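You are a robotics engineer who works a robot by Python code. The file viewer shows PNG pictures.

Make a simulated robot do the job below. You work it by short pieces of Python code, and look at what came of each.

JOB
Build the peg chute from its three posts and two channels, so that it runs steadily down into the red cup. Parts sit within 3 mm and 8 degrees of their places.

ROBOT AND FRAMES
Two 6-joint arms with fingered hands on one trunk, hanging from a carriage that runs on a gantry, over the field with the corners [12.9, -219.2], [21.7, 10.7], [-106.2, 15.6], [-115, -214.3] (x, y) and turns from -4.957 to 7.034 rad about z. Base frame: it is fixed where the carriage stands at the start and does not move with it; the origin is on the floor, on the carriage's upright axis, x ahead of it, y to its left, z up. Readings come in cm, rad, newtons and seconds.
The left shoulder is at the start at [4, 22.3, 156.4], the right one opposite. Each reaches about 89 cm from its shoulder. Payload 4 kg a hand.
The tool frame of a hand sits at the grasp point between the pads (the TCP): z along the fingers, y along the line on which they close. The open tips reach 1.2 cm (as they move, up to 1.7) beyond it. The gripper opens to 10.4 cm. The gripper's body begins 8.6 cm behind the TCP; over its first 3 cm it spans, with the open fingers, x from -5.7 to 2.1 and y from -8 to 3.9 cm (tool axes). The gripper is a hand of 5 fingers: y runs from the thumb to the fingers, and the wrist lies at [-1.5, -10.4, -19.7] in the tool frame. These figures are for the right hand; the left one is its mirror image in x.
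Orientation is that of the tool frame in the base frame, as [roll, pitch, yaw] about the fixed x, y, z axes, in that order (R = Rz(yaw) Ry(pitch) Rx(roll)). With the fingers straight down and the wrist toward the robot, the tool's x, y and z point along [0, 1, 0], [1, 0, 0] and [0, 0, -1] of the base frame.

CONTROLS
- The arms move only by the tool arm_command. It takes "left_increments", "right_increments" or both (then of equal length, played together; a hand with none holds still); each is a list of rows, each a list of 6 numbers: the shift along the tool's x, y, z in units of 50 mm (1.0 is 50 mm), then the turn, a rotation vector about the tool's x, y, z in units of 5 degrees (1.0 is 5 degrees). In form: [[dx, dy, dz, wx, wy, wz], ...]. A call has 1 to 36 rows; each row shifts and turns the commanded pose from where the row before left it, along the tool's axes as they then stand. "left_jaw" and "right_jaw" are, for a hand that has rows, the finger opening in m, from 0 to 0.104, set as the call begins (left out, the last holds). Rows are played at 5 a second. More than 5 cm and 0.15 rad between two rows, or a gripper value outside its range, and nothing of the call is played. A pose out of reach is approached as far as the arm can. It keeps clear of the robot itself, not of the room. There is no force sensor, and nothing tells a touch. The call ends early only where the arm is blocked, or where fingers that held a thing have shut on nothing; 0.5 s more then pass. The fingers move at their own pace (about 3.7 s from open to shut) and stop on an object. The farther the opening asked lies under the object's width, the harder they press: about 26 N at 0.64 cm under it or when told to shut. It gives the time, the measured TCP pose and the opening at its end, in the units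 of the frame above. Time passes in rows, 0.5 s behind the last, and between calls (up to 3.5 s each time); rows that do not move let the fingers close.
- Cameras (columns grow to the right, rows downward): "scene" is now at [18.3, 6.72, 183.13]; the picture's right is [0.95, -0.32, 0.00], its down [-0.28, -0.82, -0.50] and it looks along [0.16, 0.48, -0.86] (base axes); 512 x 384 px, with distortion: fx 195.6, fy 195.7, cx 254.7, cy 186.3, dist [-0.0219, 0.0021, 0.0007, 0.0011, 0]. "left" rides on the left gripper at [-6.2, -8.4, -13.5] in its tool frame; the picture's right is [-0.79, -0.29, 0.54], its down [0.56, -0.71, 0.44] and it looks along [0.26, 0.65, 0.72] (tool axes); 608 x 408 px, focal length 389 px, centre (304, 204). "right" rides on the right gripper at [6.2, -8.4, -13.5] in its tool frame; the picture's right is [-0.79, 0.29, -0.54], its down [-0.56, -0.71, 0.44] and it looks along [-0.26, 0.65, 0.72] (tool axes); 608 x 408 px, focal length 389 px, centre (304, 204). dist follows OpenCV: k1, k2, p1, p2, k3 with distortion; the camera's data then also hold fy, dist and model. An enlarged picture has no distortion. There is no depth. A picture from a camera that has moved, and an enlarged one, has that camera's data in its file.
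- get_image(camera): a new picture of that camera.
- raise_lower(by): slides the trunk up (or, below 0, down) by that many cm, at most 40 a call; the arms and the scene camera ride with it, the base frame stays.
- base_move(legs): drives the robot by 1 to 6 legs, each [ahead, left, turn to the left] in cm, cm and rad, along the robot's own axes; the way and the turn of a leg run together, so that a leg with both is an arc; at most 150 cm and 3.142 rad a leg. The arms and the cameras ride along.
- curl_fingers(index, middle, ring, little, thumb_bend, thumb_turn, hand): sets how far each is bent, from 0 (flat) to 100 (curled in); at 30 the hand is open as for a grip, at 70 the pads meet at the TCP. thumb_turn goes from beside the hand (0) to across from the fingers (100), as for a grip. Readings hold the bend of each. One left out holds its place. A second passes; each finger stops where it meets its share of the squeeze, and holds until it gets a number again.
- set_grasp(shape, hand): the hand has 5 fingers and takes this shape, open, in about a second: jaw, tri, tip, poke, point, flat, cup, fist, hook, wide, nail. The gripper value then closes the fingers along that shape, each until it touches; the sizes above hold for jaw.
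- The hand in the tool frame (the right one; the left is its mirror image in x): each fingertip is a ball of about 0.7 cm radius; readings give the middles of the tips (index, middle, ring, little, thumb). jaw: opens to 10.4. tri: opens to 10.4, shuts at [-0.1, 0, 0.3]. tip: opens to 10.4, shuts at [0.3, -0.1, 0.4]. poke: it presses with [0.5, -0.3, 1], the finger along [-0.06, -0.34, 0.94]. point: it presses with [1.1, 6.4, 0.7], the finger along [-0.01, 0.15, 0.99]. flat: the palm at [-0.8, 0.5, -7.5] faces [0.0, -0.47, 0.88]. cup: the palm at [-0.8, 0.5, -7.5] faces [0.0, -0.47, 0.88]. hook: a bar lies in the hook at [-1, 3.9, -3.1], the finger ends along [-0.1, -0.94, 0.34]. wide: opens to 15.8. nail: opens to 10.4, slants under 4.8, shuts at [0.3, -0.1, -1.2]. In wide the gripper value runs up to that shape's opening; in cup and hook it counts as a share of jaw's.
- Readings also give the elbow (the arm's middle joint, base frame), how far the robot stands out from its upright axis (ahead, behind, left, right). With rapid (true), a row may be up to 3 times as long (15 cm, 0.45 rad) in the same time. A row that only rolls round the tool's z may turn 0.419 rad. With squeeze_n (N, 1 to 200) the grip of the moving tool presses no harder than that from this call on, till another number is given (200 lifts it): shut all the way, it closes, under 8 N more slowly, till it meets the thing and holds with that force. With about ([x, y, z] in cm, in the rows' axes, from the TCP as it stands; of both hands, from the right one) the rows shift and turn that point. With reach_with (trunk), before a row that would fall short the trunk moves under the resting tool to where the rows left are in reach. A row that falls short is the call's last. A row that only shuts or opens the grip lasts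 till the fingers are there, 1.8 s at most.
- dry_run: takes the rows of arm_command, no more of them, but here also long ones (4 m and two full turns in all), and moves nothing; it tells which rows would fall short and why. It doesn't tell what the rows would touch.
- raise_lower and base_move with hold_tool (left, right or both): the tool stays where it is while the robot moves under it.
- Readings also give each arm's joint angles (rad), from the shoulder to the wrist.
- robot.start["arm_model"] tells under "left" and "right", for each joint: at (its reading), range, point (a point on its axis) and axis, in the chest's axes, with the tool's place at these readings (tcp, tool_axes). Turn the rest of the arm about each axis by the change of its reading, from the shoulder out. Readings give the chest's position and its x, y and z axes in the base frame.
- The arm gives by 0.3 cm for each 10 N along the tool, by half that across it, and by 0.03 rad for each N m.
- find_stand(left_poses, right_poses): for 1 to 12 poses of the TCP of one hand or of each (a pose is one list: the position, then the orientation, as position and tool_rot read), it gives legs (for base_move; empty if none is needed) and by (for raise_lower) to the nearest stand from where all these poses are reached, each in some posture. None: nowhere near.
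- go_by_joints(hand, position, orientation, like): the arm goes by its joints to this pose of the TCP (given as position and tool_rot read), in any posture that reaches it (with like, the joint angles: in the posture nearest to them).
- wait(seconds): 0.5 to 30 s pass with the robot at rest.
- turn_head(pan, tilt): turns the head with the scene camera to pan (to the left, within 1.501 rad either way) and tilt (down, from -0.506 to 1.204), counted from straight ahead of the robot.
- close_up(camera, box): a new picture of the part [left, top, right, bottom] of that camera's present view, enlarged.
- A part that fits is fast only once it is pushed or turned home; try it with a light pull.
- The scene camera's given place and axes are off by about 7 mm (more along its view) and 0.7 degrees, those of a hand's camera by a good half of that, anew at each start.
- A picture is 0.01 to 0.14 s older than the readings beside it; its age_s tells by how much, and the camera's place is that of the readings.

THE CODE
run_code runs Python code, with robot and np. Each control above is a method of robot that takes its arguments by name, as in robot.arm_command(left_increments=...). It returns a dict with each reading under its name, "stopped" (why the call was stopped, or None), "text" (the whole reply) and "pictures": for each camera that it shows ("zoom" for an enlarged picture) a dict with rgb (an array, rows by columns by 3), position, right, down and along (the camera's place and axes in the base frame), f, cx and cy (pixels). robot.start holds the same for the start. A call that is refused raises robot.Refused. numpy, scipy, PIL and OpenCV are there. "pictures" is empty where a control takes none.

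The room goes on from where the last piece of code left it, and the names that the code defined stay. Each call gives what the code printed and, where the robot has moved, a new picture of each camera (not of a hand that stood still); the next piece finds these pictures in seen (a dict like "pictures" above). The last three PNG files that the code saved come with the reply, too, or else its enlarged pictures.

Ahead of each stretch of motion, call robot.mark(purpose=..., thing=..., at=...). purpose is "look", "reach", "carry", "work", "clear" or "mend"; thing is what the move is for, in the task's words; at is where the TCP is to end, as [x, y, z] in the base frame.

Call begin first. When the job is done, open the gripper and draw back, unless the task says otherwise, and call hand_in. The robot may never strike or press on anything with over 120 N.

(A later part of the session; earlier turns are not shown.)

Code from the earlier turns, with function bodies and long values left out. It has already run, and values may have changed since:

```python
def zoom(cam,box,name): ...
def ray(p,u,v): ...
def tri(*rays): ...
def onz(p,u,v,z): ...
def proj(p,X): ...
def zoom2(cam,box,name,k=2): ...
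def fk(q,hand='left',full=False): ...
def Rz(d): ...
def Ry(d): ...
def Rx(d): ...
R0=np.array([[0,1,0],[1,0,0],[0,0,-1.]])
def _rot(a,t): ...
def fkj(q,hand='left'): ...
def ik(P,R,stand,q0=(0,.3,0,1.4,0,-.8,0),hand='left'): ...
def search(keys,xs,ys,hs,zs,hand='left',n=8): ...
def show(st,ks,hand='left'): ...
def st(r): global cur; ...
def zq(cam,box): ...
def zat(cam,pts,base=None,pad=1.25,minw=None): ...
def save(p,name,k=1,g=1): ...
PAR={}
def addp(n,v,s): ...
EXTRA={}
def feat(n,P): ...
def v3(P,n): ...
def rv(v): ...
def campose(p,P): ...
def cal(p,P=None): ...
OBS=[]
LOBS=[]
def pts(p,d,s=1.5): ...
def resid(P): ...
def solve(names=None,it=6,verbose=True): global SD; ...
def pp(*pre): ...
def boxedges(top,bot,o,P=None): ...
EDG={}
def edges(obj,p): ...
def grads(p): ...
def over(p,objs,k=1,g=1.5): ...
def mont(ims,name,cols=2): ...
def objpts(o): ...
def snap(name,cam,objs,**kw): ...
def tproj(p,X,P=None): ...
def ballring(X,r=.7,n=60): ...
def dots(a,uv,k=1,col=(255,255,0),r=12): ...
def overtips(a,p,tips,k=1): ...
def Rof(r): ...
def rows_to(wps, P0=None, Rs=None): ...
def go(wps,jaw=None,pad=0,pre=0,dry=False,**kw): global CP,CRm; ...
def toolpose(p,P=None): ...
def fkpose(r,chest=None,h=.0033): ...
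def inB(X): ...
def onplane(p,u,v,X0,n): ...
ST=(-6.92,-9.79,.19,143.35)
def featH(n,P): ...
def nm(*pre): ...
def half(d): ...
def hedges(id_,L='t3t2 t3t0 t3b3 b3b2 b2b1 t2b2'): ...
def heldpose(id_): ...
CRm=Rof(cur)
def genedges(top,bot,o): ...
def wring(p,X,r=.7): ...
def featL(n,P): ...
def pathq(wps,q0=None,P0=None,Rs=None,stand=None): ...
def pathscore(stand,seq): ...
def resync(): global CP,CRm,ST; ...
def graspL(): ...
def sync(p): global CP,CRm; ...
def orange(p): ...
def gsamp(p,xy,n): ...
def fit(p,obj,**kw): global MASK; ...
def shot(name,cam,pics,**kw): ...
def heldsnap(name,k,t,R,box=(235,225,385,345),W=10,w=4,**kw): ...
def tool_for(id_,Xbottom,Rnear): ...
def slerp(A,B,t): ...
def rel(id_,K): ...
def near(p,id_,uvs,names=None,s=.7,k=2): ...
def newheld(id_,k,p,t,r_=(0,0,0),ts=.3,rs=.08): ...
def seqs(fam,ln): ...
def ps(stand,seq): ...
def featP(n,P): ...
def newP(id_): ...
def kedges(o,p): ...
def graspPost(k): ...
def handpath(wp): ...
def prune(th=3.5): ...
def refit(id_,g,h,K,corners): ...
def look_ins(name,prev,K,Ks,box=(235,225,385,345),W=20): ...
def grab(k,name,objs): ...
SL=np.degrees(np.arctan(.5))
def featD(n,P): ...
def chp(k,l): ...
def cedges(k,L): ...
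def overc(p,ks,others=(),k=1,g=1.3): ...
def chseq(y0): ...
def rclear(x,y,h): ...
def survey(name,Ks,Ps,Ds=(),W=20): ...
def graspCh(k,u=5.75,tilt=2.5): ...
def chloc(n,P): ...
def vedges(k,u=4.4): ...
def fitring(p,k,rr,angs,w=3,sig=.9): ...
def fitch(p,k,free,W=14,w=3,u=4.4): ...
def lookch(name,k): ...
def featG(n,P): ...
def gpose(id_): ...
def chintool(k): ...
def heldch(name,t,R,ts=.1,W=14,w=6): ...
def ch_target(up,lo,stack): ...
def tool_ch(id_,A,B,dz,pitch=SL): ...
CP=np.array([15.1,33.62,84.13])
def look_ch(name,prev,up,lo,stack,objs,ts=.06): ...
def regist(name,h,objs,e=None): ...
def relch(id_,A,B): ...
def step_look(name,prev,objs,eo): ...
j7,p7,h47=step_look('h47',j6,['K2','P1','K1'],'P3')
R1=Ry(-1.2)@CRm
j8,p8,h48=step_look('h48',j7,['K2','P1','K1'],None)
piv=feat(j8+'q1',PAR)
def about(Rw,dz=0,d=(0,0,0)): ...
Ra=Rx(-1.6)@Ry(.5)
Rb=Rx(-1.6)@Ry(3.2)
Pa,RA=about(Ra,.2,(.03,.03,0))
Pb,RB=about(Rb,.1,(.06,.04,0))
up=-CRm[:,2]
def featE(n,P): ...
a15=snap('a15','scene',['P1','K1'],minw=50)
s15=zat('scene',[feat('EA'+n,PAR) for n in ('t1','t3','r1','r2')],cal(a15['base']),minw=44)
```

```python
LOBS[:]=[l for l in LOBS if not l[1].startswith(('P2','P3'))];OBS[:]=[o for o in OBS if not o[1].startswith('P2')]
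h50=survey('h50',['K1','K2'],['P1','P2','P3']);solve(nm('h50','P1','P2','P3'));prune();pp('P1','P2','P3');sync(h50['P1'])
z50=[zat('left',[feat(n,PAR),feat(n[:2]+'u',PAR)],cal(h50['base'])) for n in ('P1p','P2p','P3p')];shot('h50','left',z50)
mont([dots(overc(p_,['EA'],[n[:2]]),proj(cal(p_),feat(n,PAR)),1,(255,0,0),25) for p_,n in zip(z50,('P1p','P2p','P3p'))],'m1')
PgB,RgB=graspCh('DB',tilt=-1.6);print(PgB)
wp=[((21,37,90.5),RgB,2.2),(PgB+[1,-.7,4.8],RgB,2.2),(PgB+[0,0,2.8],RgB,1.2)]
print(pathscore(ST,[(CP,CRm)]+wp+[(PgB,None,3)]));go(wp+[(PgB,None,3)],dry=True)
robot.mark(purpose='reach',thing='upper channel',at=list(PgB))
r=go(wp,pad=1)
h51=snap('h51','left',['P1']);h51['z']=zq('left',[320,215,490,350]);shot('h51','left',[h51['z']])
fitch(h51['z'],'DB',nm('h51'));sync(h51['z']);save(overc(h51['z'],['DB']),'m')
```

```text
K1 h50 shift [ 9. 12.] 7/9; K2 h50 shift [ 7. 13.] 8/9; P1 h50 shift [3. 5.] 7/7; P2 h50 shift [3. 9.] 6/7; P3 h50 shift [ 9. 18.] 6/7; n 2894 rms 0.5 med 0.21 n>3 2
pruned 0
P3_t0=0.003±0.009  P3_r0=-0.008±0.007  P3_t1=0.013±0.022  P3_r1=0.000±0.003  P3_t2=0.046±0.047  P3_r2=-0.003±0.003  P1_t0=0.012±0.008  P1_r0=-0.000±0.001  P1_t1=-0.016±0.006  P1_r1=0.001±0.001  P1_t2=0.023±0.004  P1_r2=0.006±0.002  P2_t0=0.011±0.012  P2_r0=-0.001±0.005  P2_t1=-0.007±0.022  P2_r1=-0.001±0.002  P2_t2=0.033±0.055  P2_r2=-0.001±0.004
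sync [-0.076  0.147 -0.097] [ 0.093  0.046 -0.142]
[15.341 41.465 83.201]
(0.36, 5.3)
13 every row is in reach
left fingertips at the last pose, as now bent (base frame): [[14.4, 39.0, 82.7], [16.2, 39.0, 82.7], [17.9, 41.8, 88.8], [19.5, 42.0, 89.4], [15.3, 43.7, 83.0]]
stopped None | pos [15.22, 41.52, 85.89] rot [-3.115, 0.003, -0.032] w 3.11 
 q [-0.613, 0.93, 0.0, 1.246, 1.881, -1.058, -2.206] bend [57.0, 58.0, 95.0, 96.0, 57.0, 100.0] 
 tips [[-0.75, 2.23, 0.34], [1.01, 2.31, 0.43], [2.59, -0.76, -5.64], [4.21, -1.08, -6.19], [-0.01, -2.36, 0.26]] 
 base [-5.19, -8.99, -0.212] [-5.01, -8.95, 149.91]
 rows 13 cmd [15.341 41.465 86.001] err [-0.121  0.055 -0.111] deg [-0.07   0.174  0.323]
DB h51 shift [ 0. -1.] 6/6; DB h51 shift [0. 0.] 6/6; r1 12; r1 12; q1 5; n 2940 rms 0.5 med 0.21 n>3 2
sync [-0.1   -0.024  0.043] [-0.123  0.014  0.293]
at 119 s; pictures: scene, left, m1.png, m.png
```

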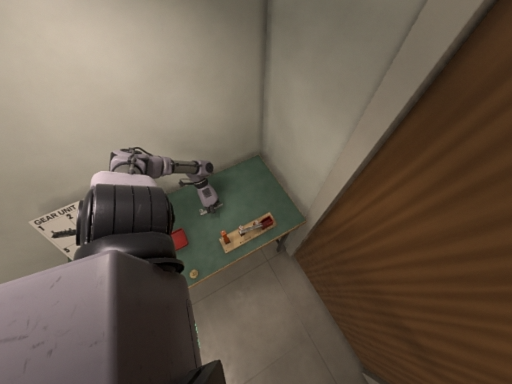

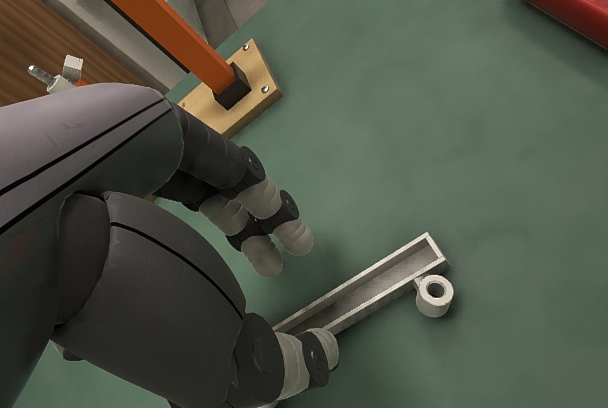

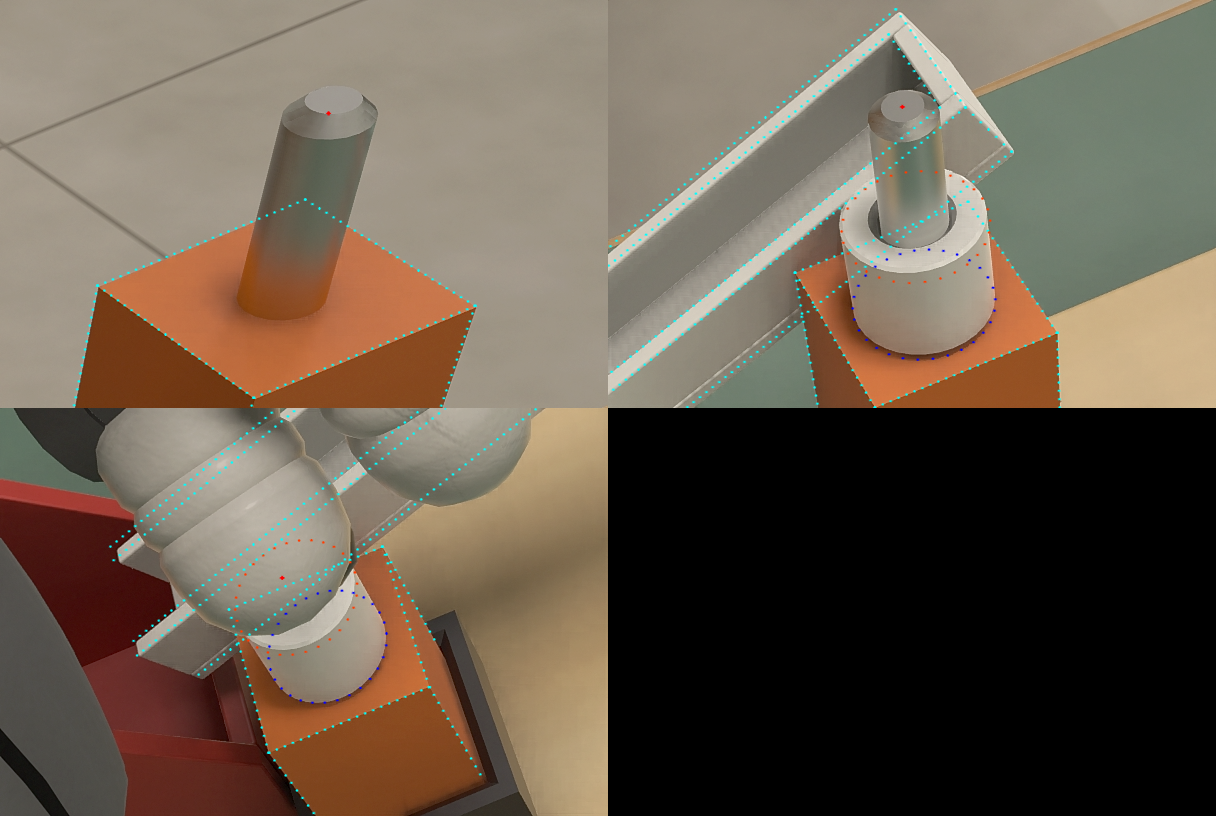

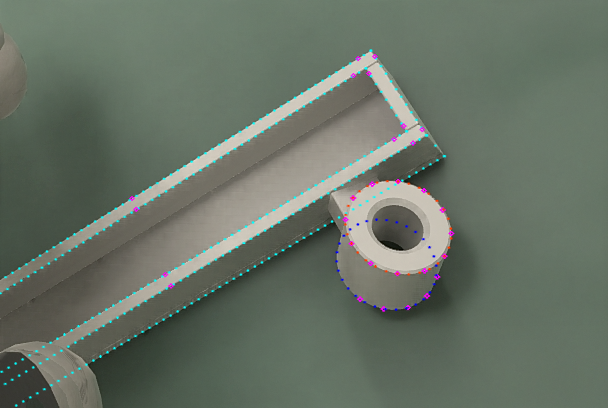

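```python
pts(z50[0],dict(P1p=(334,100)),1.);solve(['Tp'],verbose=False)
Pg=PgB.copy();Pg[2]=83.12
r=go([(Pg+[0,0,1],RgB,.9),(Pg,RgB,.35)],pad=1)
h52=lookch('h52','DB')
if 83.15<CP[2]<83.37:
    r=go([],jaw=0,pad=3,squeeze_n=7.5)
    k1,q1=heldch('h53',*chintool('DB'))
    robot.mark(purpose='carry',thing='upper channel',at=[19.3,20.3,94.9])
    r=go([(CP+[0,0,.9],None,.3)],pad=2)
    k2,q2=heldch('h54',*gpose(k1))
    f54=zq('left',[225,205,385,385]);shot('h54','left',[f54])
    mont([overc(q2,[k2]),over(f54,[]),overc(q2['e'],[k2])],'m')
```

```text
stopped None | pos [15.24, 41.34, 83.18] rot [-3.124, 0.005, -0.04] w 3.16 
 q [-0.476, 0.834, 0.0, 1.093, 1.778, -1.143, -2.269] bend [58.0, 58.0, 95.0, 96.0, 57.0, 100.0] 
 tips [[-0.75, 2.23, 0.34], [0.96, 2.25, 0.47], [2.59, -0.76, -5.64], [4.21, -1.08, -6.19], [-0.01, -2.36, 0.26]] 
 base [-5.19, -8.99, -0.212] [-5.01, -8.92, 149.93]
 rows 7 cmd [15.341 41.465 83.12 ] err [-0.101 -0.125  0.06 ] deg [-0.58   0.309 -0.134]
DB h52 shift [-5. -4.] 6/6; DB h52 shift [0. 0.] 6/6; r1 12; r1 11; q1 5; n 2986 rms 0.5 med 0.21 n>3 2
sync [-0.008 -0.192  0.246] [-0.431  0.232 -0.21 ]
[array([ 4.973, -1.591,  0.857]), array([ 6.623, -1.597,  0.851]), array([5.633, 1.153, 1.031])]
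stopped None | pos [15.24, 41.1, 83.38] rot [-3.125, 0.008, -0.037] w 1.07 
 q [-0.48, 0.836, 0.0, 1.1, 1.78, -1.141, -2.262] bend [65.0, 68.0, 100.0, 100.0, 64.0, 100.0] 
 tips [[-0.63, 1.18, 0.57], [0.97, 1.14, 0.31], [2.68, -0.59, -6.43], [4.2, -0.84, -6.78], [-0.06, -1.43, 0.12]] 
 base [-5.19, -8.99, -0.212] [-5.0, -8.95, 149.92]
 rows 3 cmd [15.333 41.272 83.366] err [-0.093 -0.172  0.014] deg [-0.2    0.251  0.248]
G10 h53 shift [ -9. -14.] 4/6; G10 h53 shift [ 0. -1.] 6/6; r1 12; r1 12; q1 5; n 3032 rms 0.5 med 0.21 n>3 2
r2 5; q2 4; 
 G10 t [ 0.121 -0.163  0.453] dt [-0.     0.13  -0.054] r [ 2.374 -0.475  2.628] dr [ 3.535 -0.262  2.416] sd [0.154 0.099 0.052]
stopped None | pos [15.35, 41.41, 83.86] rot [-3.112, 0.003, -0.04] w 1.07 
 q [-0.517, 0.859, 0.0, 1.147, 1.796, -1.112, -2.239] bend [66.0, 68.0, 100.0, 100.0, 64.0, 100.0] 
 tips [[-0.59, 1.01, 0.52], [0.97, 1.14, 0.31], [2.66, -0.47, -6.47], [4.31, -0.76, -6.97], [-0.02, -1.55, 0.33]] 
 base [-5.19, -8.99, -0.212] [-5.01, -8.95, 149.91]
 rows 6 cmd [15.333 41.272 84.266] err [ 0.017  0.138 -0.406] deg [ 0.533 -0.065  0.073]
G11 h54 shift [5. 9.] 6/6; G11 h54 shift [0. 0.] 6/6; r1 12; r1 12; q1 6; n 3098 rms 0.53 med 0.21 n>3 4
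r2 5; q2 4; 
 G11 t [ 0.137 -0.231  0.458] dt [ 0.016 -0.069  0.004] r [ 1.743 -0.53   1.39 ] dr [-0.631 -0.055 -1.239] sd [0.154 0.096 0.049]
at 124 s; pictures: scene, left, m.png
```

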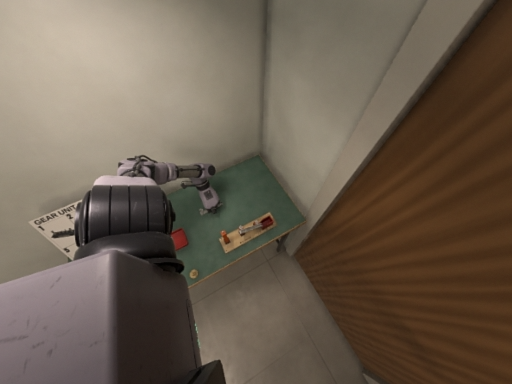

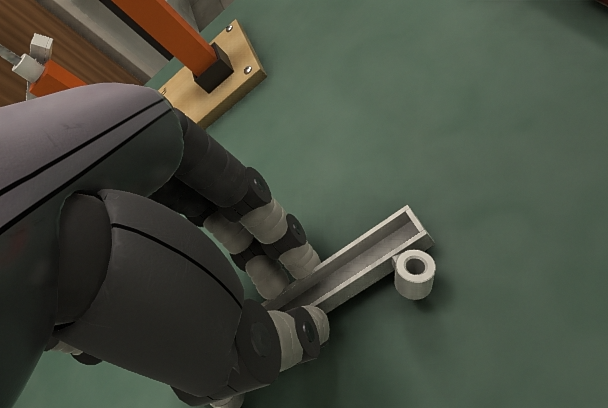

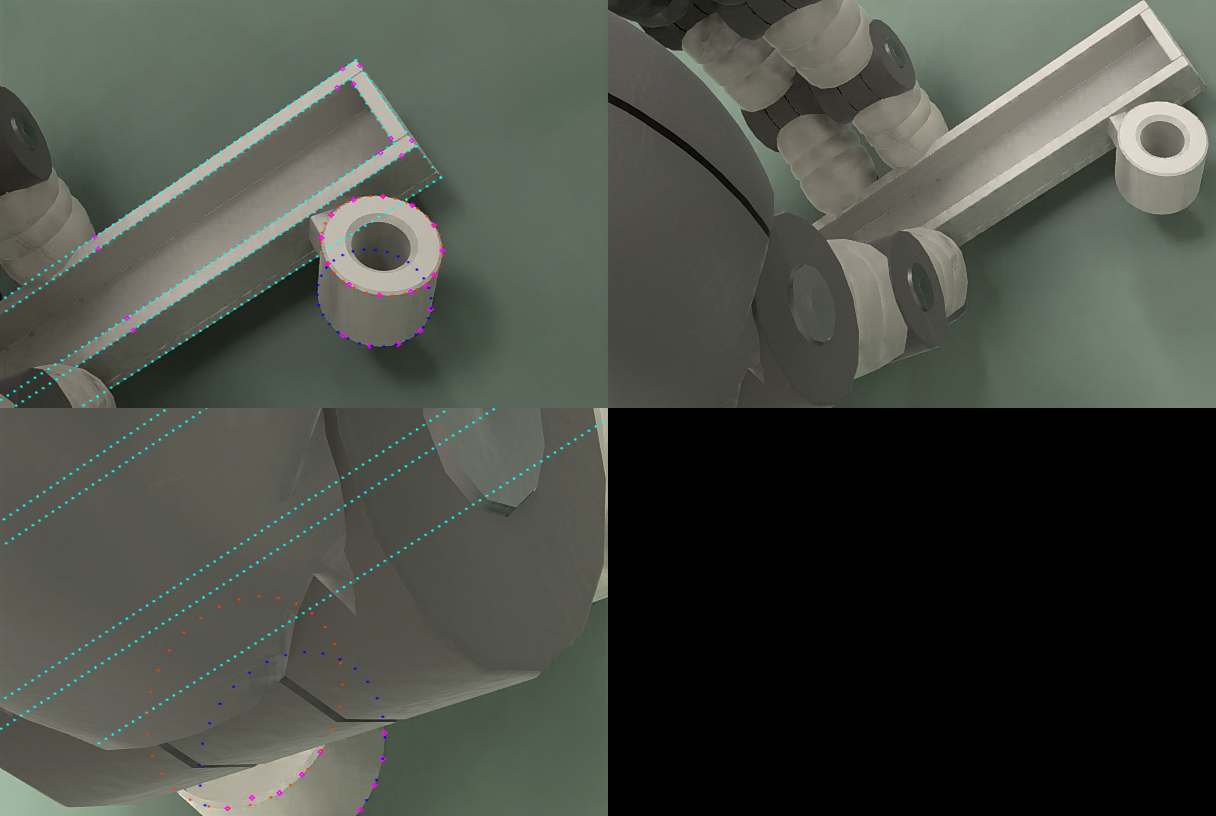

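```python
CP=np.array([15.38,41.4,84.02]);CRm=Rof(cur)
A_,B_=ch_target('P1','P2',1.2);print(A_,B_,np.linalg.norm(B_-A_))
Pt,Rt=tool_ch(k2,A_,B_,2.3);print(Pt)
wp=[(CP+[.3,-.3,3],None,1.2),((17.5,36,95),slerp(CRm,Rt,.6),2.2),((19.2,28,98.7),Rt,2.2),(Pt+[0,1,1.6],Rt,2),(Pt+[0,0,.8],Rt,1.4),(Pt,Rt,.5)]
print(pathscore(ST,[(CP,CRm)]+wp));d=robot.dry_run(left_increments=rows_to(wp+[(Pt-[0,0,2.6],None,4)])[0]);print(d['text'])
if 'every row is in reach' in d['text']:
    robot.mark(purpose='carry',thing='upper channel',at=list(Pt-[0,0,2.3]))
    r=go(wp,pad=1,squeeze_n=9)
    k3,q3,h55=step_look('h55',k2,['P1','K1'],'P2')
```

```text
[15.213 22.37  95.962] [23.176 22.084 91.967] 8.913657289794344
[19.296 20.257 97.242]
(0.44, 4.9)
every row is in reach
left fingertips at the last pose, as now bent (base frame): [[18.4, 19.2, 94.5], [19.9, 19.0, 93.9], [24.6, 20.6, 99.2], [26.2, 20.8, 98.9], [19.1, 21.7, 94.3]]
stopped None | pos [19.31, 20.2, 97.18] rot [3.094, 0.469, -0.065] w 1.07 
 q [-0.435, 0.778, 0.0, 1.888, 1.513, -1.527, -1.134] bend [67.0, 68.0, 100.0, 100.0, 64.0, 100.0] 
 tips [[-0.67, 0.99, 0.44], [0.9, 1.02, 0.35], [2.65, -0.38, -6.57], [4.34, -0.7, -6.97], [-0.02, -1.55, 0.33]] 
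 base [-5.19, -8.99, -0.212] [-5.02, -8.96, 149.91]
 rows 21 cmd [19.296 20.257 97.242] err [ 0.014 -0.057 -0.062] deg [-0.258 -0.177  0.023]
G12 h55 shift [-2.  2.] 6/6; G12 h55 shift [-2.  2.] 6/6; r1 12; r1 12; q1 5; n 3162 rms 0.56 med 0.21 n>3 6
r2 3; q2 4; 
 G12 t [ 0.15  -0.242  0.455] dt [ 0.013 -0.011 -0.003] r [1.099 0.156 1.005] dr [-0.644  0.686 -0.384] sd [0.165 0.1   0.052]
P1 h55 shift [-5. -1.] 7/7; K1 h55 shift [-8. -3.] 2/5; P2 h55 shift [-5.  1.] 2/3; P1 h55 shift [0. 0.] 7/7; K1 h55 shift [0. 0.] 2/5; P2 h55 shift [ 0. -1.] 3/3; 
pruned 2
n 3196 rms 0.5 med 0.21 n>3 2
ring1 [ 0.114 -0.133  2.242] ring2 [ 0.103 -0.206  2.172] axis tilt [0.501 1.01 ]
sync [ 0.092 -0.172 -0.058] [-0.27  -0.175  0.05 ]
at 128 s; pictures: scene, left, m.png
```

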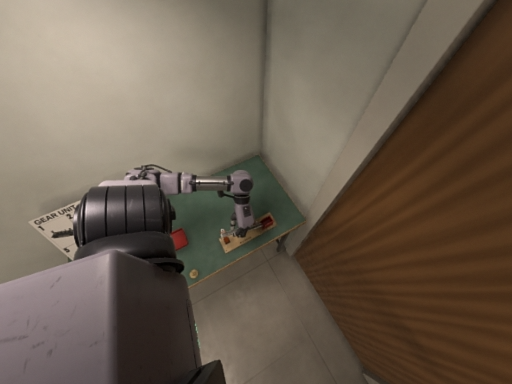

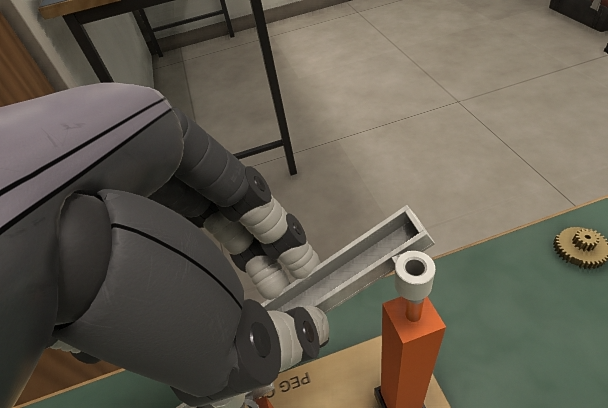

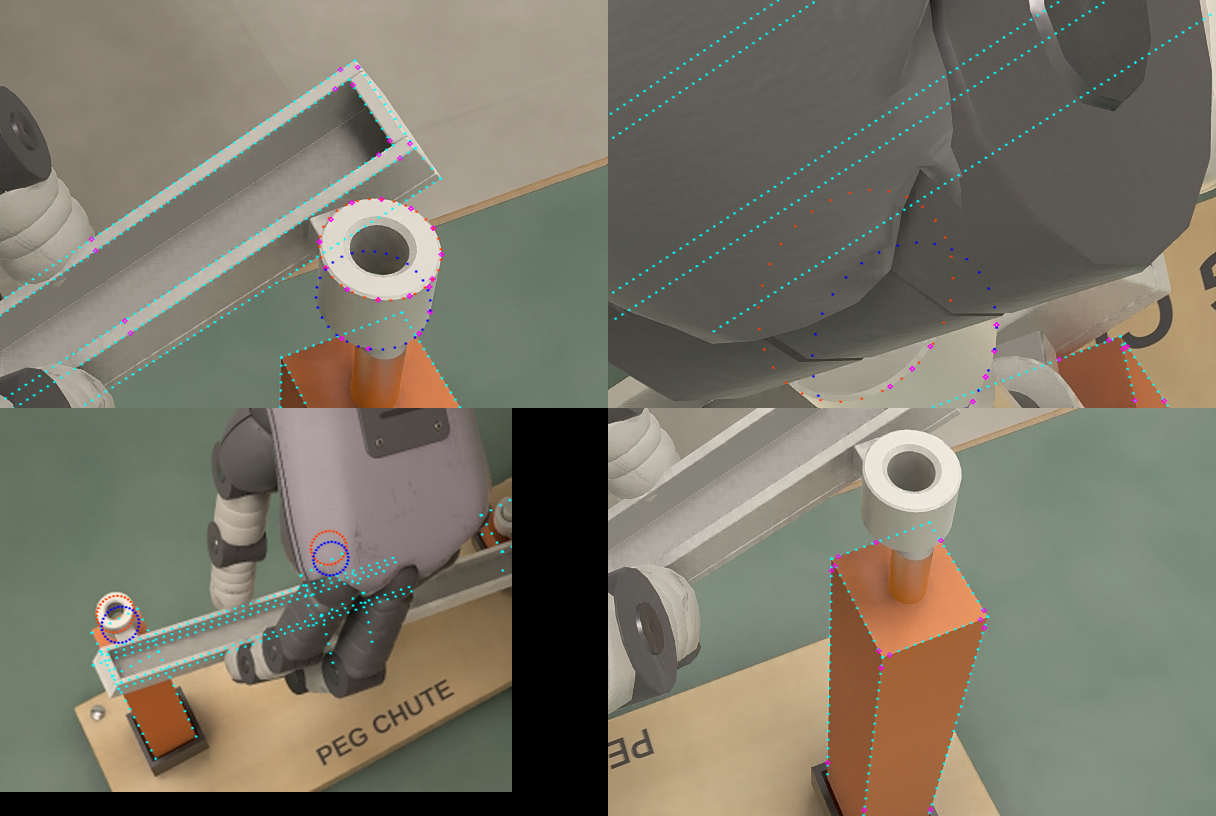

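```python
Pt,Rt=tool_ch(k3,A_,B_,1.72);Pt[:2]=CP[:2]+.75*(Pt-CP)[:2]
r=go([(Pt+[0,0,.3],Rt,.3),(Pt,None,.15)],pad=1)
k4,q4,h56=step_look('h56',k3,['P1','K1'],'P2')
```

```text
stopped None | pos [19.13, 20.32, 96.71] rot [3.12, 0.457, -0.054] w 1.07 
 q [-0.443, 0.77, 0.0, 1.899, 1.48, -1.52, -1.129] bend [67.0, 68.0, 100.0, 100.0, 64.0, 100.0] 
 tips [[-0.67, 0.99, 0.44], [0.9, 1.02, 0.35], [2.65, -0.38, -6.57], [4.34, -0.7, -6.97], [-0.02, -1.55, 0.33]] 
 base [-5.19, -8.99, -0.212] [-5.01, -8.95, 149.91]
 rows 4 cmd [19.305 20.201 96.664] err [-0.175  0.119  0.046] deg [ 0.312 -0.229 -0.081]
G13 h56 shift [-1.  1.] 6/6; G13 h56 shift [0. 0.] 6/6; r1 12; r1 12; q1 6; n 3244 rms 0.53 med 0.21 n>3 4
r2 4; q2 4; 
 G13 t [ 0.134 -0.225  0.467] dt [-0.016  0.018  0.012] r [1.504 0.498 0.63 ] dr [ 0.405  0.342 -0.375] sd [0.173 0.103 0.052]
P1 h56 shift [ 0. -2.] 7/7; K1 h56 shift [ 1. -2.] 2/5; P2 h56 shift [ 1. -5.] 3/3; P1 h56 shift [0. 0.] 7/7; K1 h56 shift [0. 1.] 2/5; P2 h56 shift [0. 0.] 3/3; 
pruned 1
n 3282 rms 0.51 med 0.21 n>3 2
ring1 [-0.031 -0.033  1.861] ring2 [-0.012 -0.07   1.848] axis tilt [ 0.083 -0.38 ]
sync [-0.046  0.007  0.14 ] [ 0.246 -0.152 -0.034]
at 129 s; pictures: scene, left, m.png
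```

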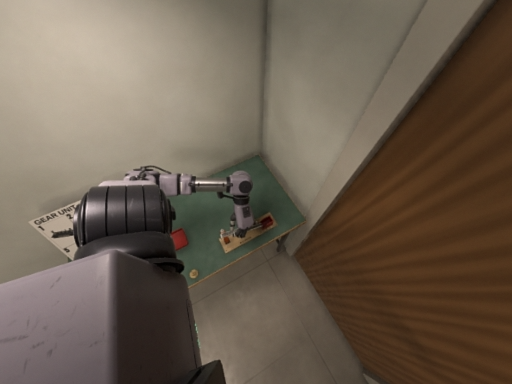

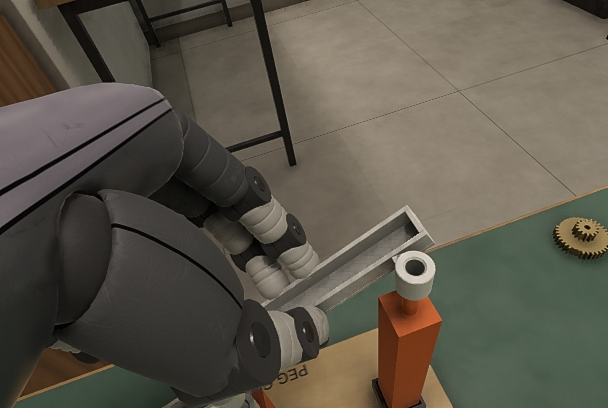

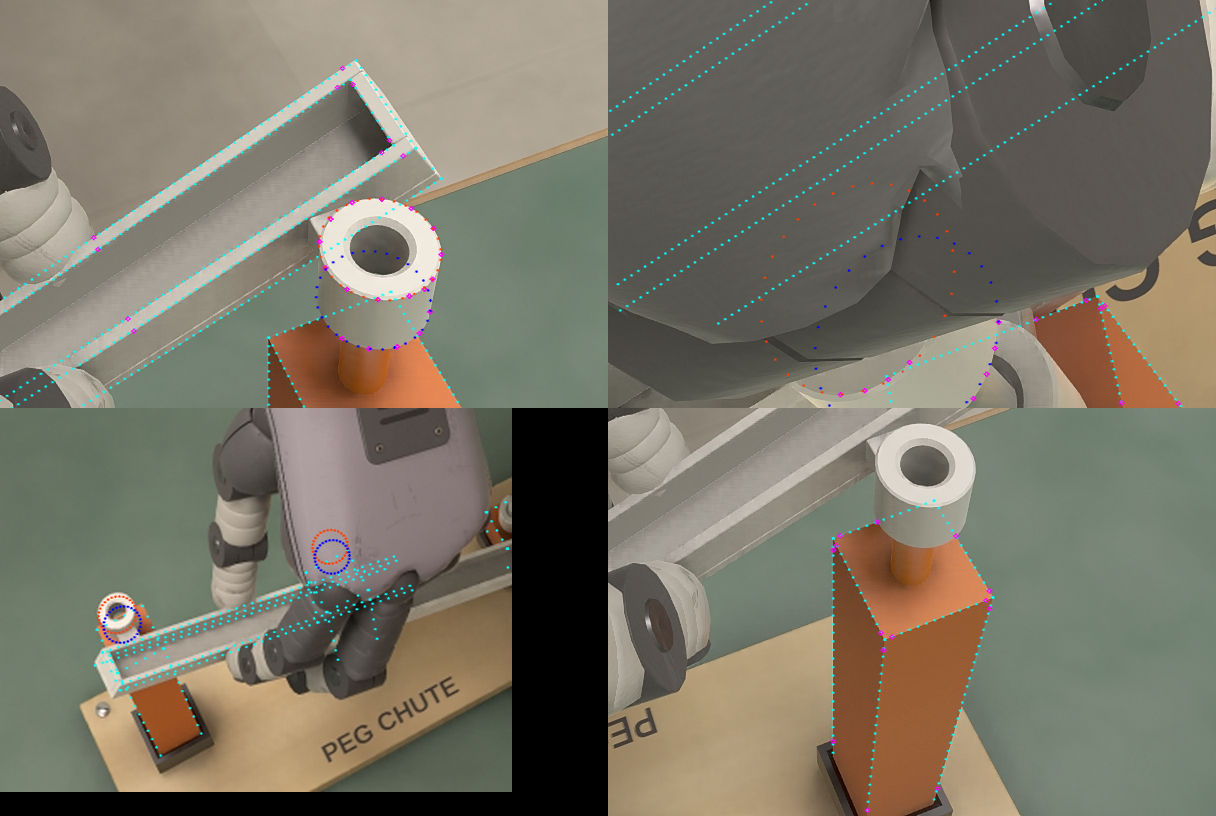

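```python
robot.mark(purpose='work',thing='upper channel',at=list(CP-[0,0,1.85]))
r=go([(CP+[.02,.04,-.95],None,.19)],pad=1)
k5,q5,h57=step_look('h57',k4,['P1','K1'],'P2')
```

```text
stopped None | pos [19.21, 20.36, 95.71] rot [3.119, 0.458, -0.054] w 1.07 
 q [-0.424, 0.735, 0.0, 1.862, 1.45, -1.539, -1.154] bend [67.0, 68.0, 100.0, 100.0, 64.0, 100.0] 
 tips [[-0.67, 0.99, 0.44], [0.9, 1.02, 0.35], [2.65, -0.38, -6.57], [4.34, -0.7, -6.97], [-0.02, -1.55, 0.33]] 
 base [-5.19, -8.99, -0.212] [-5.01, -8.94, 149.91]
 rows 7 cmd [19.28  20.249 95.853] err [-0.07   0.111 -0.143] deg [ 0.018 -0.017 -0.021]
G14 h57 shift [-2.  1.] 6/6; G14 h57 shift [-2.  2.] 6/6; r1 9; r1 9; q1 6; n 3324 rms 0.52 med 0.21 n>3 2
r2 0; q2 4; 
 G14 t [ 0.156 -0.239  0.462] dt [ 0.015 -0.022 -0.018] r [0.86  0.084 1.171] dr [-0.538 -0.303  0.482] sd [0.215 0.143 0.087]
P1 h57 shift [ 5. -5.] 6/7; K1 h57 shift [  7. -12.] 4/7; P2 h57 shift [-5.  5.] 0/4; P1 h57 shift [0. 1.] 6/7; K1 h57 shift [ 0. -1.] 5/7; P2 h57 shift [-2.  2.] 2/4; 
pruned 0
n 3358 rms 0.52 med 0.21 n>3 2
ring1 [-0.002 -0.024  0.812] ring2 [ 0.045 -0.001  0.857] axis tilt [-0.331 -0.162]
sync [ 0.013 -0.022 -0.072] [ 0.046 -0.122 -0.141]
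at 131 s; pictures: scene, left, m.png
```

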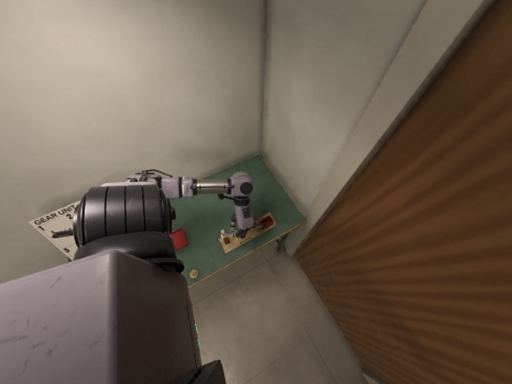

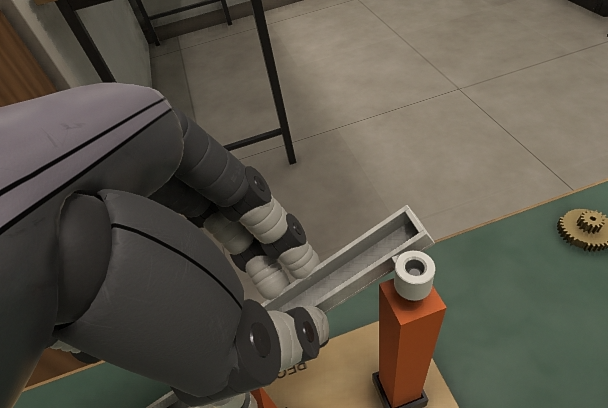

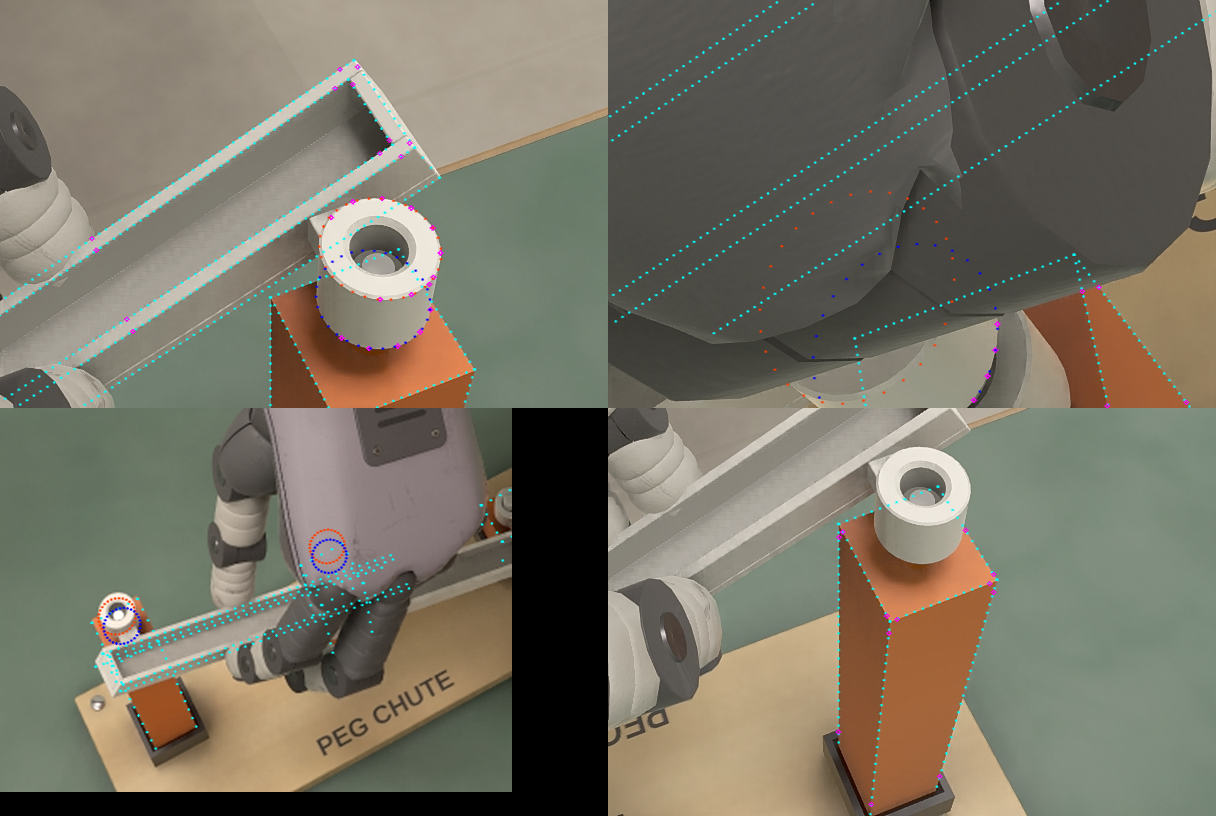

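```python
r=go([(CP+[0,.01,-.95],None,.19)],pad=1)
k6,q6,h58=step_look('h58',k5,['P1','K1'],None)
```

```text
stopped None | pos [19.26, 20.42, 94.74] rot [3.119, 0.46, -0.054] w 1.09 
 q [-0.408, 0.703, 0.0, 1.829, 1.426, -1.555, -1.176] bend [67.0, 68.0, 100.0, 100.0, 64.0, 100.0] 
 tips [[-0.67, 0.99, 0.44], [0.9, 1.02, 0.35], [2.65, -0.38, -6.57], [4.34, -0.7, -6.97], [-0.03, -1.46, 0.24]] 
 base [-5.19, -8.99, -0.212] [-5.01, -8.95, 149.92]
 rows 7 cmd [19.293 20.236 94.831] err [-0.033  0.184 -0.091] deg [-0.022  0.22   0.12 ]
G15 h58 shift [-1. -4.] 6/6; G15 h58 shift [0. 0.] 6/6; r1 12; r1 12; q1 5; n 3404 rms 0.54 med 0.21 n>3 4
r2 4; q2 4; 
 G15 t [ 0.121 -0.203  0.461] dt [-0.035  0.036 -0.001] r [2.821 0.392 1.226] dr [1.96  0.309 0.054] sd [0.167 0.11  0.057]
P1 h58 shift [-4.  5.] 6/7; K1 h58 shift [-7.  5.] 6/8; P1 h58 shift [0. 0.] 6/7; K1 h58 shift [0. 0.] 6/8; 
pruned 3
n 3438 rms 0.54 med 0.21 n>3 4
ring1 [-0.002 -0.025 -0.04 ] ring2 [ 0.026  0.017 -0.033] axis tilt [-0.059 -1.688]
sync [0.009 0.031 0.03 ] [-0.12   0.032  0.105]
at 133 s; pictures: scene, left, m.png
```

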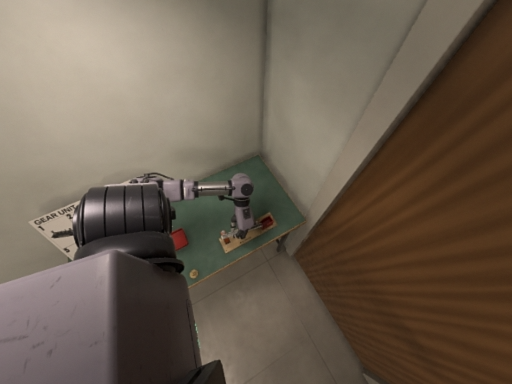

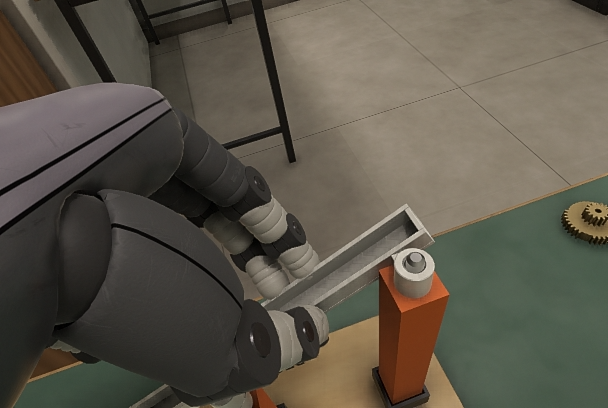

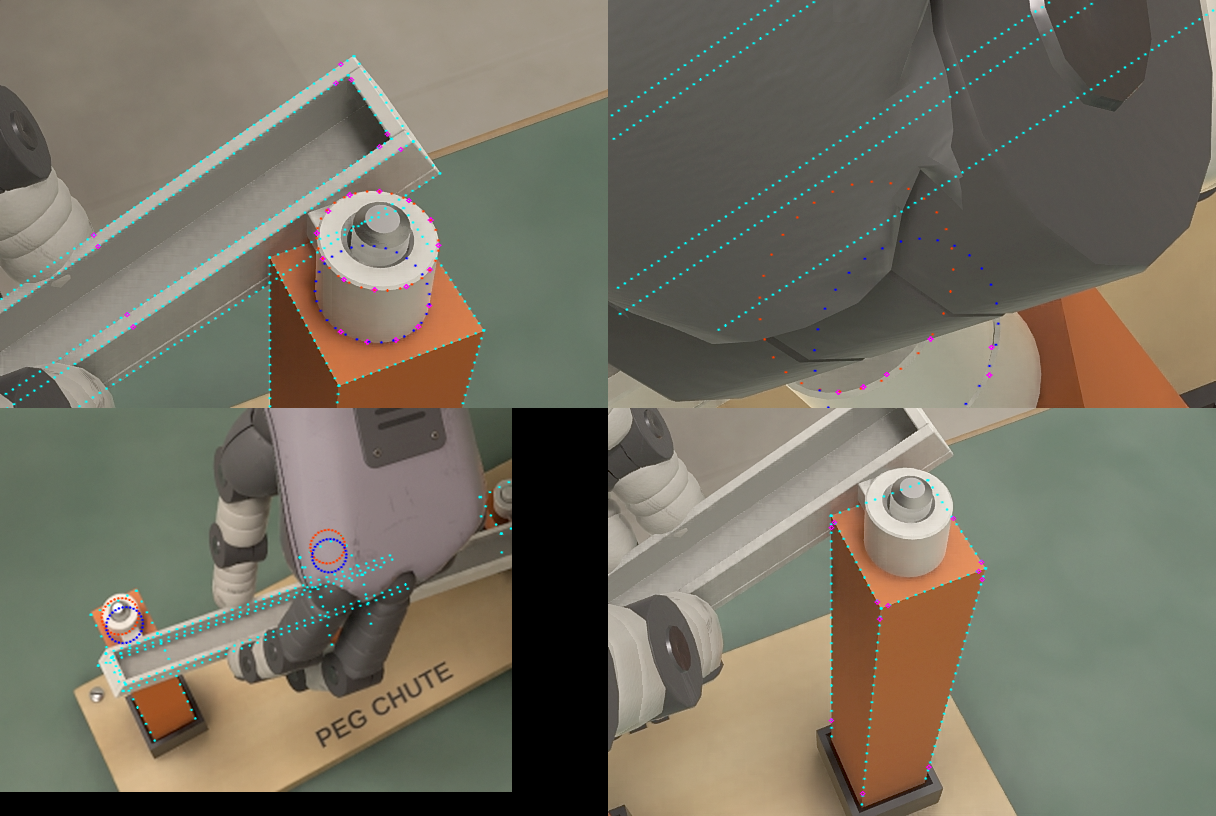

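```python
up=-CRm[:,2];Pe=np.array([36,37,99.]);Re=Rz(-2)@Ry(14)@Rz(-90)@R0
wp=[(CP+up*.8,None,.8),(CP+up*5.5,None,1.6),((26,27,101),slerp(CRm,Re,.4),2.2),(Pe,Re,2.4)]
d=robot.dry_run(left_increments=rows_to(wp)[0]);print(d['text'],pathscore(ST,[(CP,CRm)]+wp))
if 'every row is in reach' in d['text']:
    robot.mark(purpose='clear',thing='peg chute',at=list(Pe))
    r=go(wp,jaw=6,pre=3)
    h59=survey('h59',['K1','K2','K3'],['P1','P2','P3']);solve(nm('h59'));prune()
    w59=zat('left',[feat(n,PAR) for n in ('EBt1','EAt3','K1b1','K3b0','P1p')],cal(h59['base']));shot('h59','left',[w59]);save(w59,'m1',2,1.3)
    z59=[zat('left',[feat(n,PAR),feat(n[:2]+'u',PAR)],cal(h59['base'])) for n in ('P1p','P2p','P3p')];shot('h59','left',z59)
    a16=snap('a15','scene',[]);s16=zat('scene',[feat(n,PAR) for n in ('EBt1','EAt3','K1b1','P1p')]+[[39,20,86]],cal(a16['base']));shot('a15','scene',[s16])
    mont([overc(p_,['EA','EB'],[n]) for p_,n in zip(z59,('P1','P2','P3'))]+[overc(s16,['EA','EB'])],'m');save(s16,'m2',2,1.2)
```

```text
every row is in reach
left fingertips at the last pose, as now bent (base frame): [[35.1, 36.1, 98.7], [36.7, 36.0, 98.4], [40.1, 37.3, 104.6], [41.7, 37.5, 104.6], [35.8, 38.5, 98.7]] (0.3, 5.2)
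stopped None | pos [35.73, 37.01, 98.83] rot [3.137, 0.255, -0.038] w 5.93 
 q [0.094, 0.873, 0.0, 1.166, 1.499, -1.721, -1.632] bend [47.0, 47.0, 95.0, 96.0, 47.0, 100.0] 
 tips [[-0.87, 3.71, 0.36], [1.07, 3.7, 0.27], [2.57, -0.72, -5.56], [4.21, -1.05, -6.17], [-0.04, -3.74, 0.38]] 
 base [-5.19, -8.99, -0.212] [-5.02, -8.95, 149.92]
 rows 17 cmd [36. 37. 99.] err [-0.27  0.01 -0.17] deg [-0.233  0.619 -0.112]
K1 h59 shift [18. 20.] 7/9; K2 h59 shift [15. 17.] 8/9; K3 h59 shift [14. 15.] 7/7; P1 h59 shift [8. 4.] 3/3; P2 h59 shift [13. 15.] 6/7; P3 h59 shift [15. 15.] 3/4; n 3506 rms 0.56 med 0.22 n>3 6
pruned 1
at 138 s; pictures: scene, left, m1.png, m.png, m2.png
```

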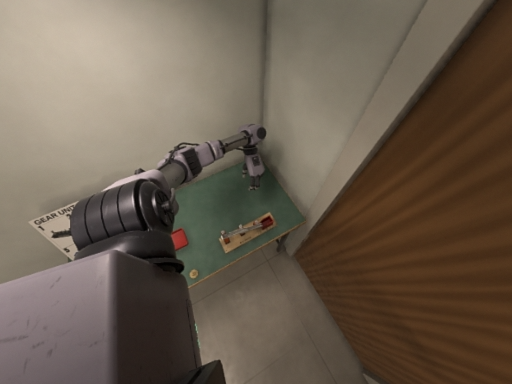

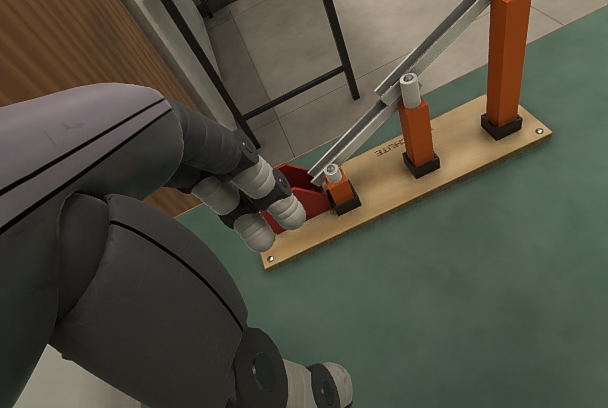

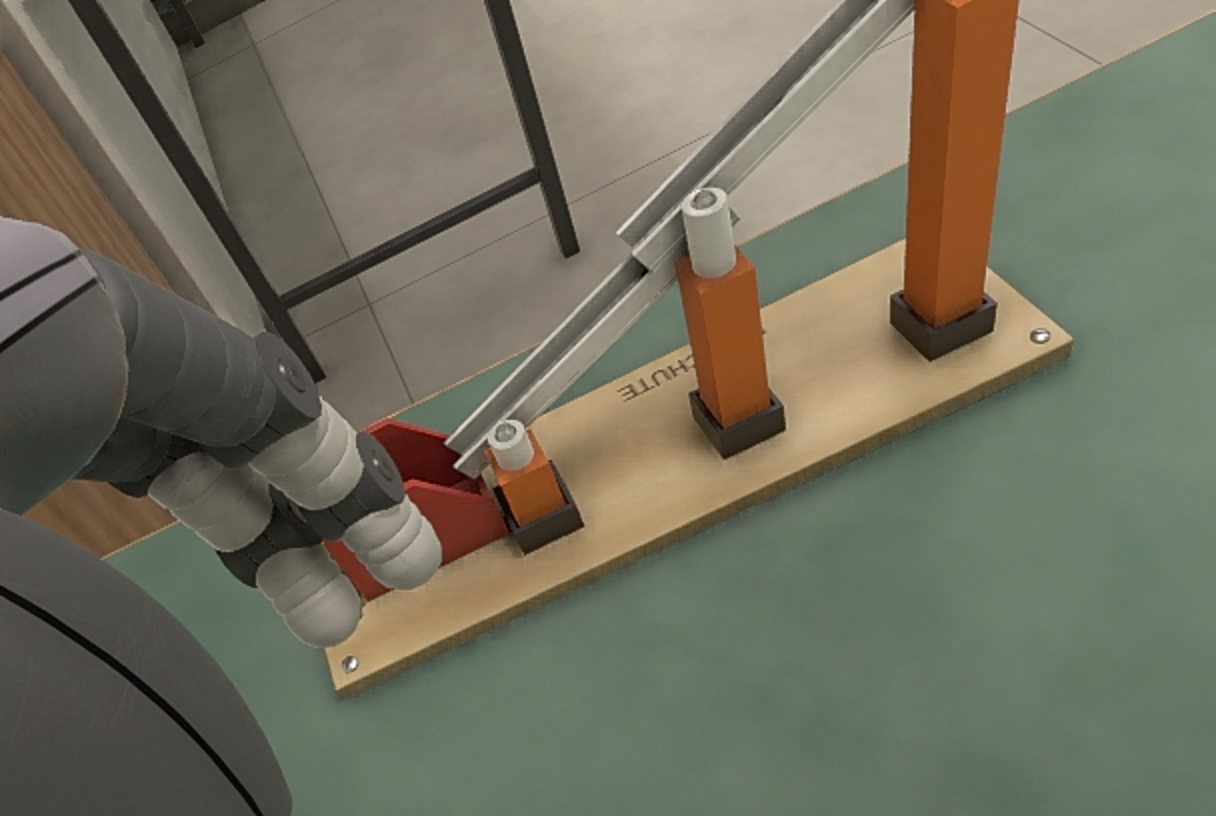

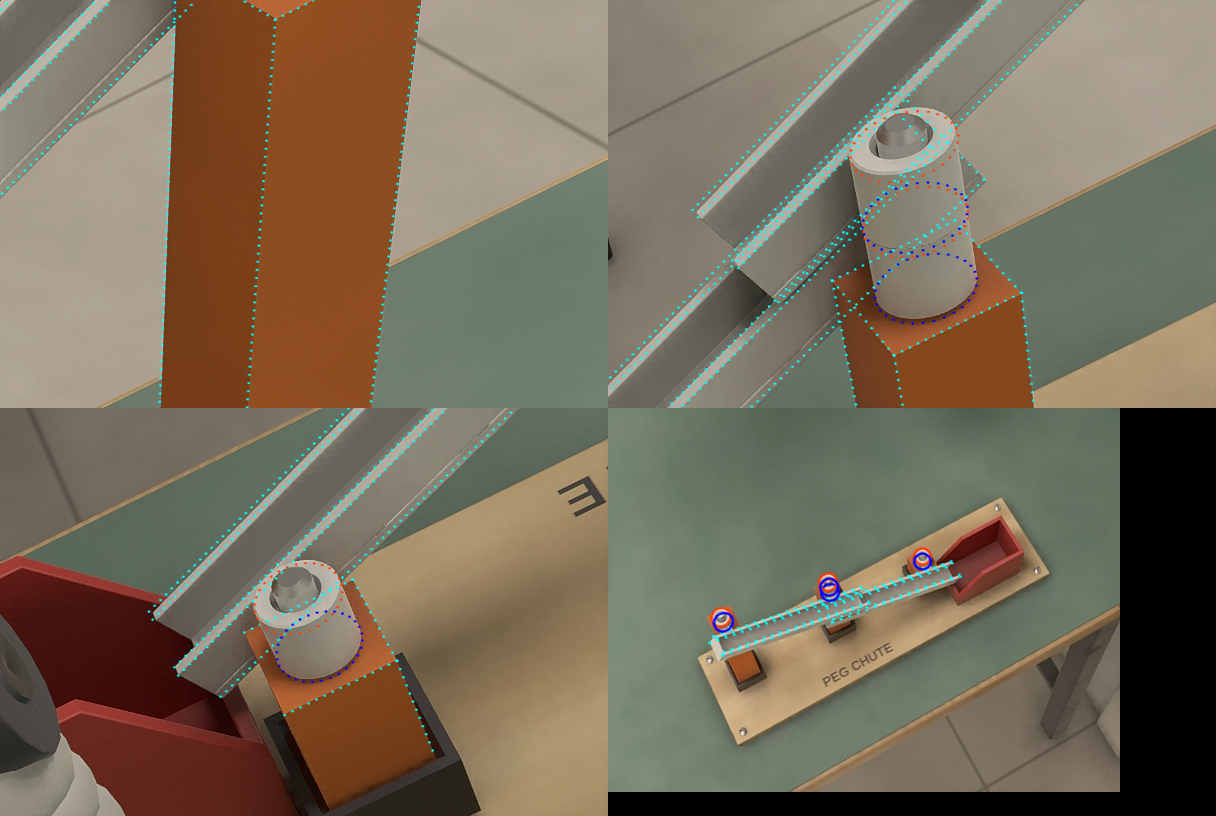

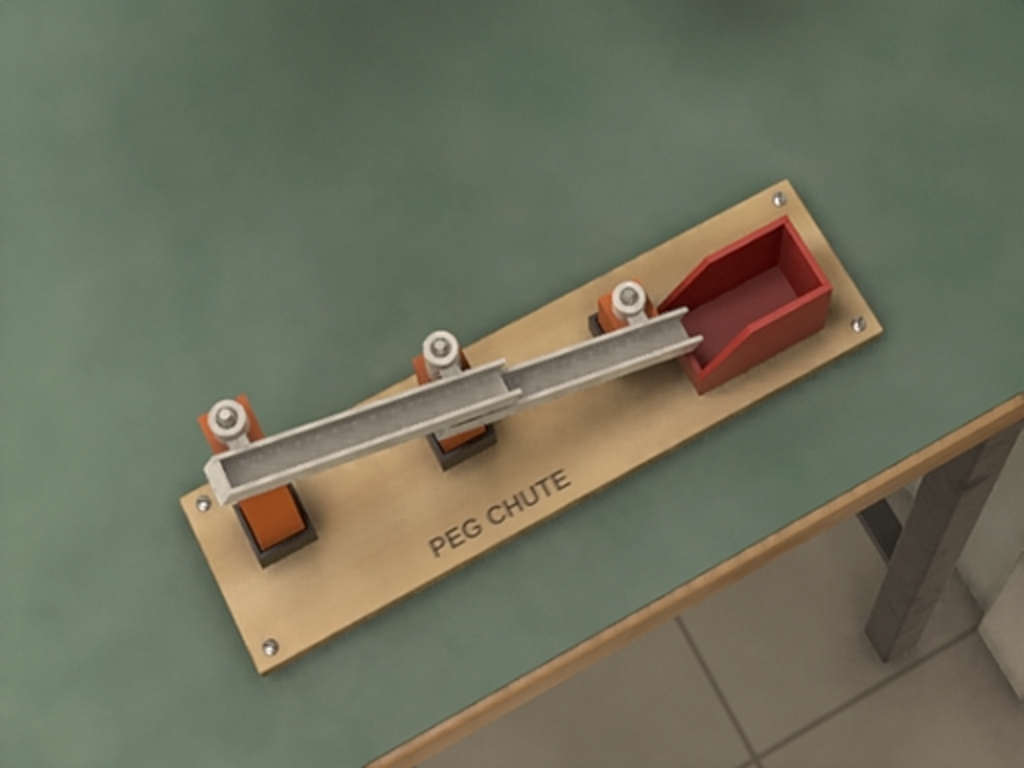

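```python
save(zq('scene',[150,150,320,300]),'m1',2,1.2)
```

```text
at 138 s; pictures: m1.png
```

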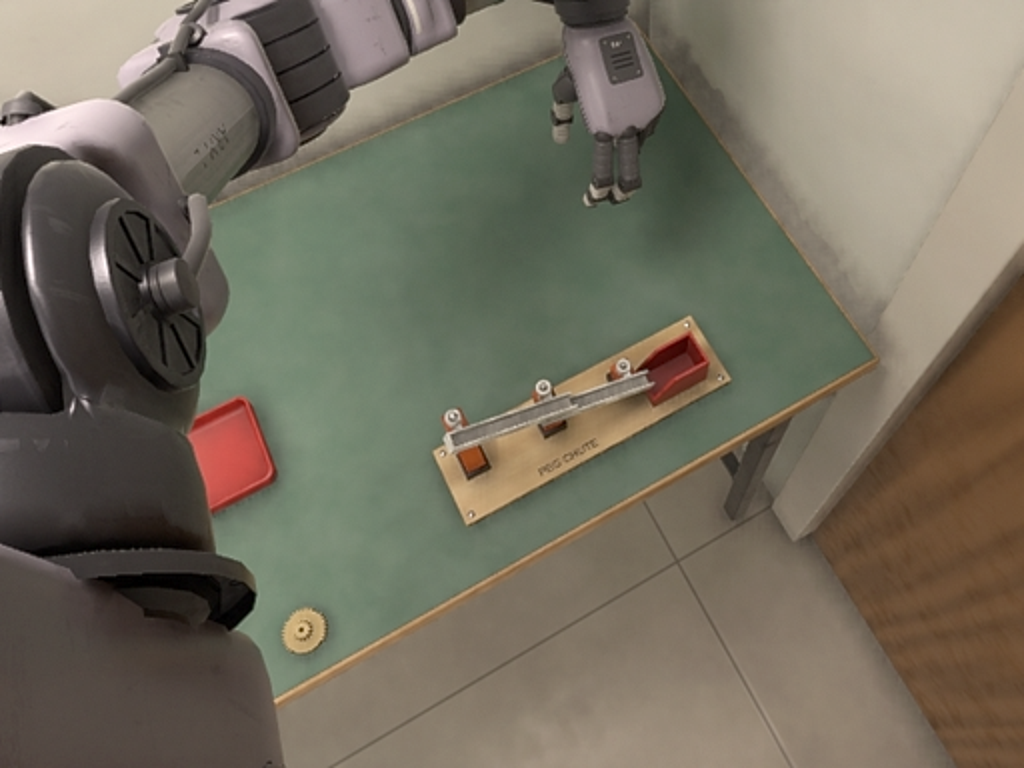

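Request:
hand_in()

```text
Handed in.
```

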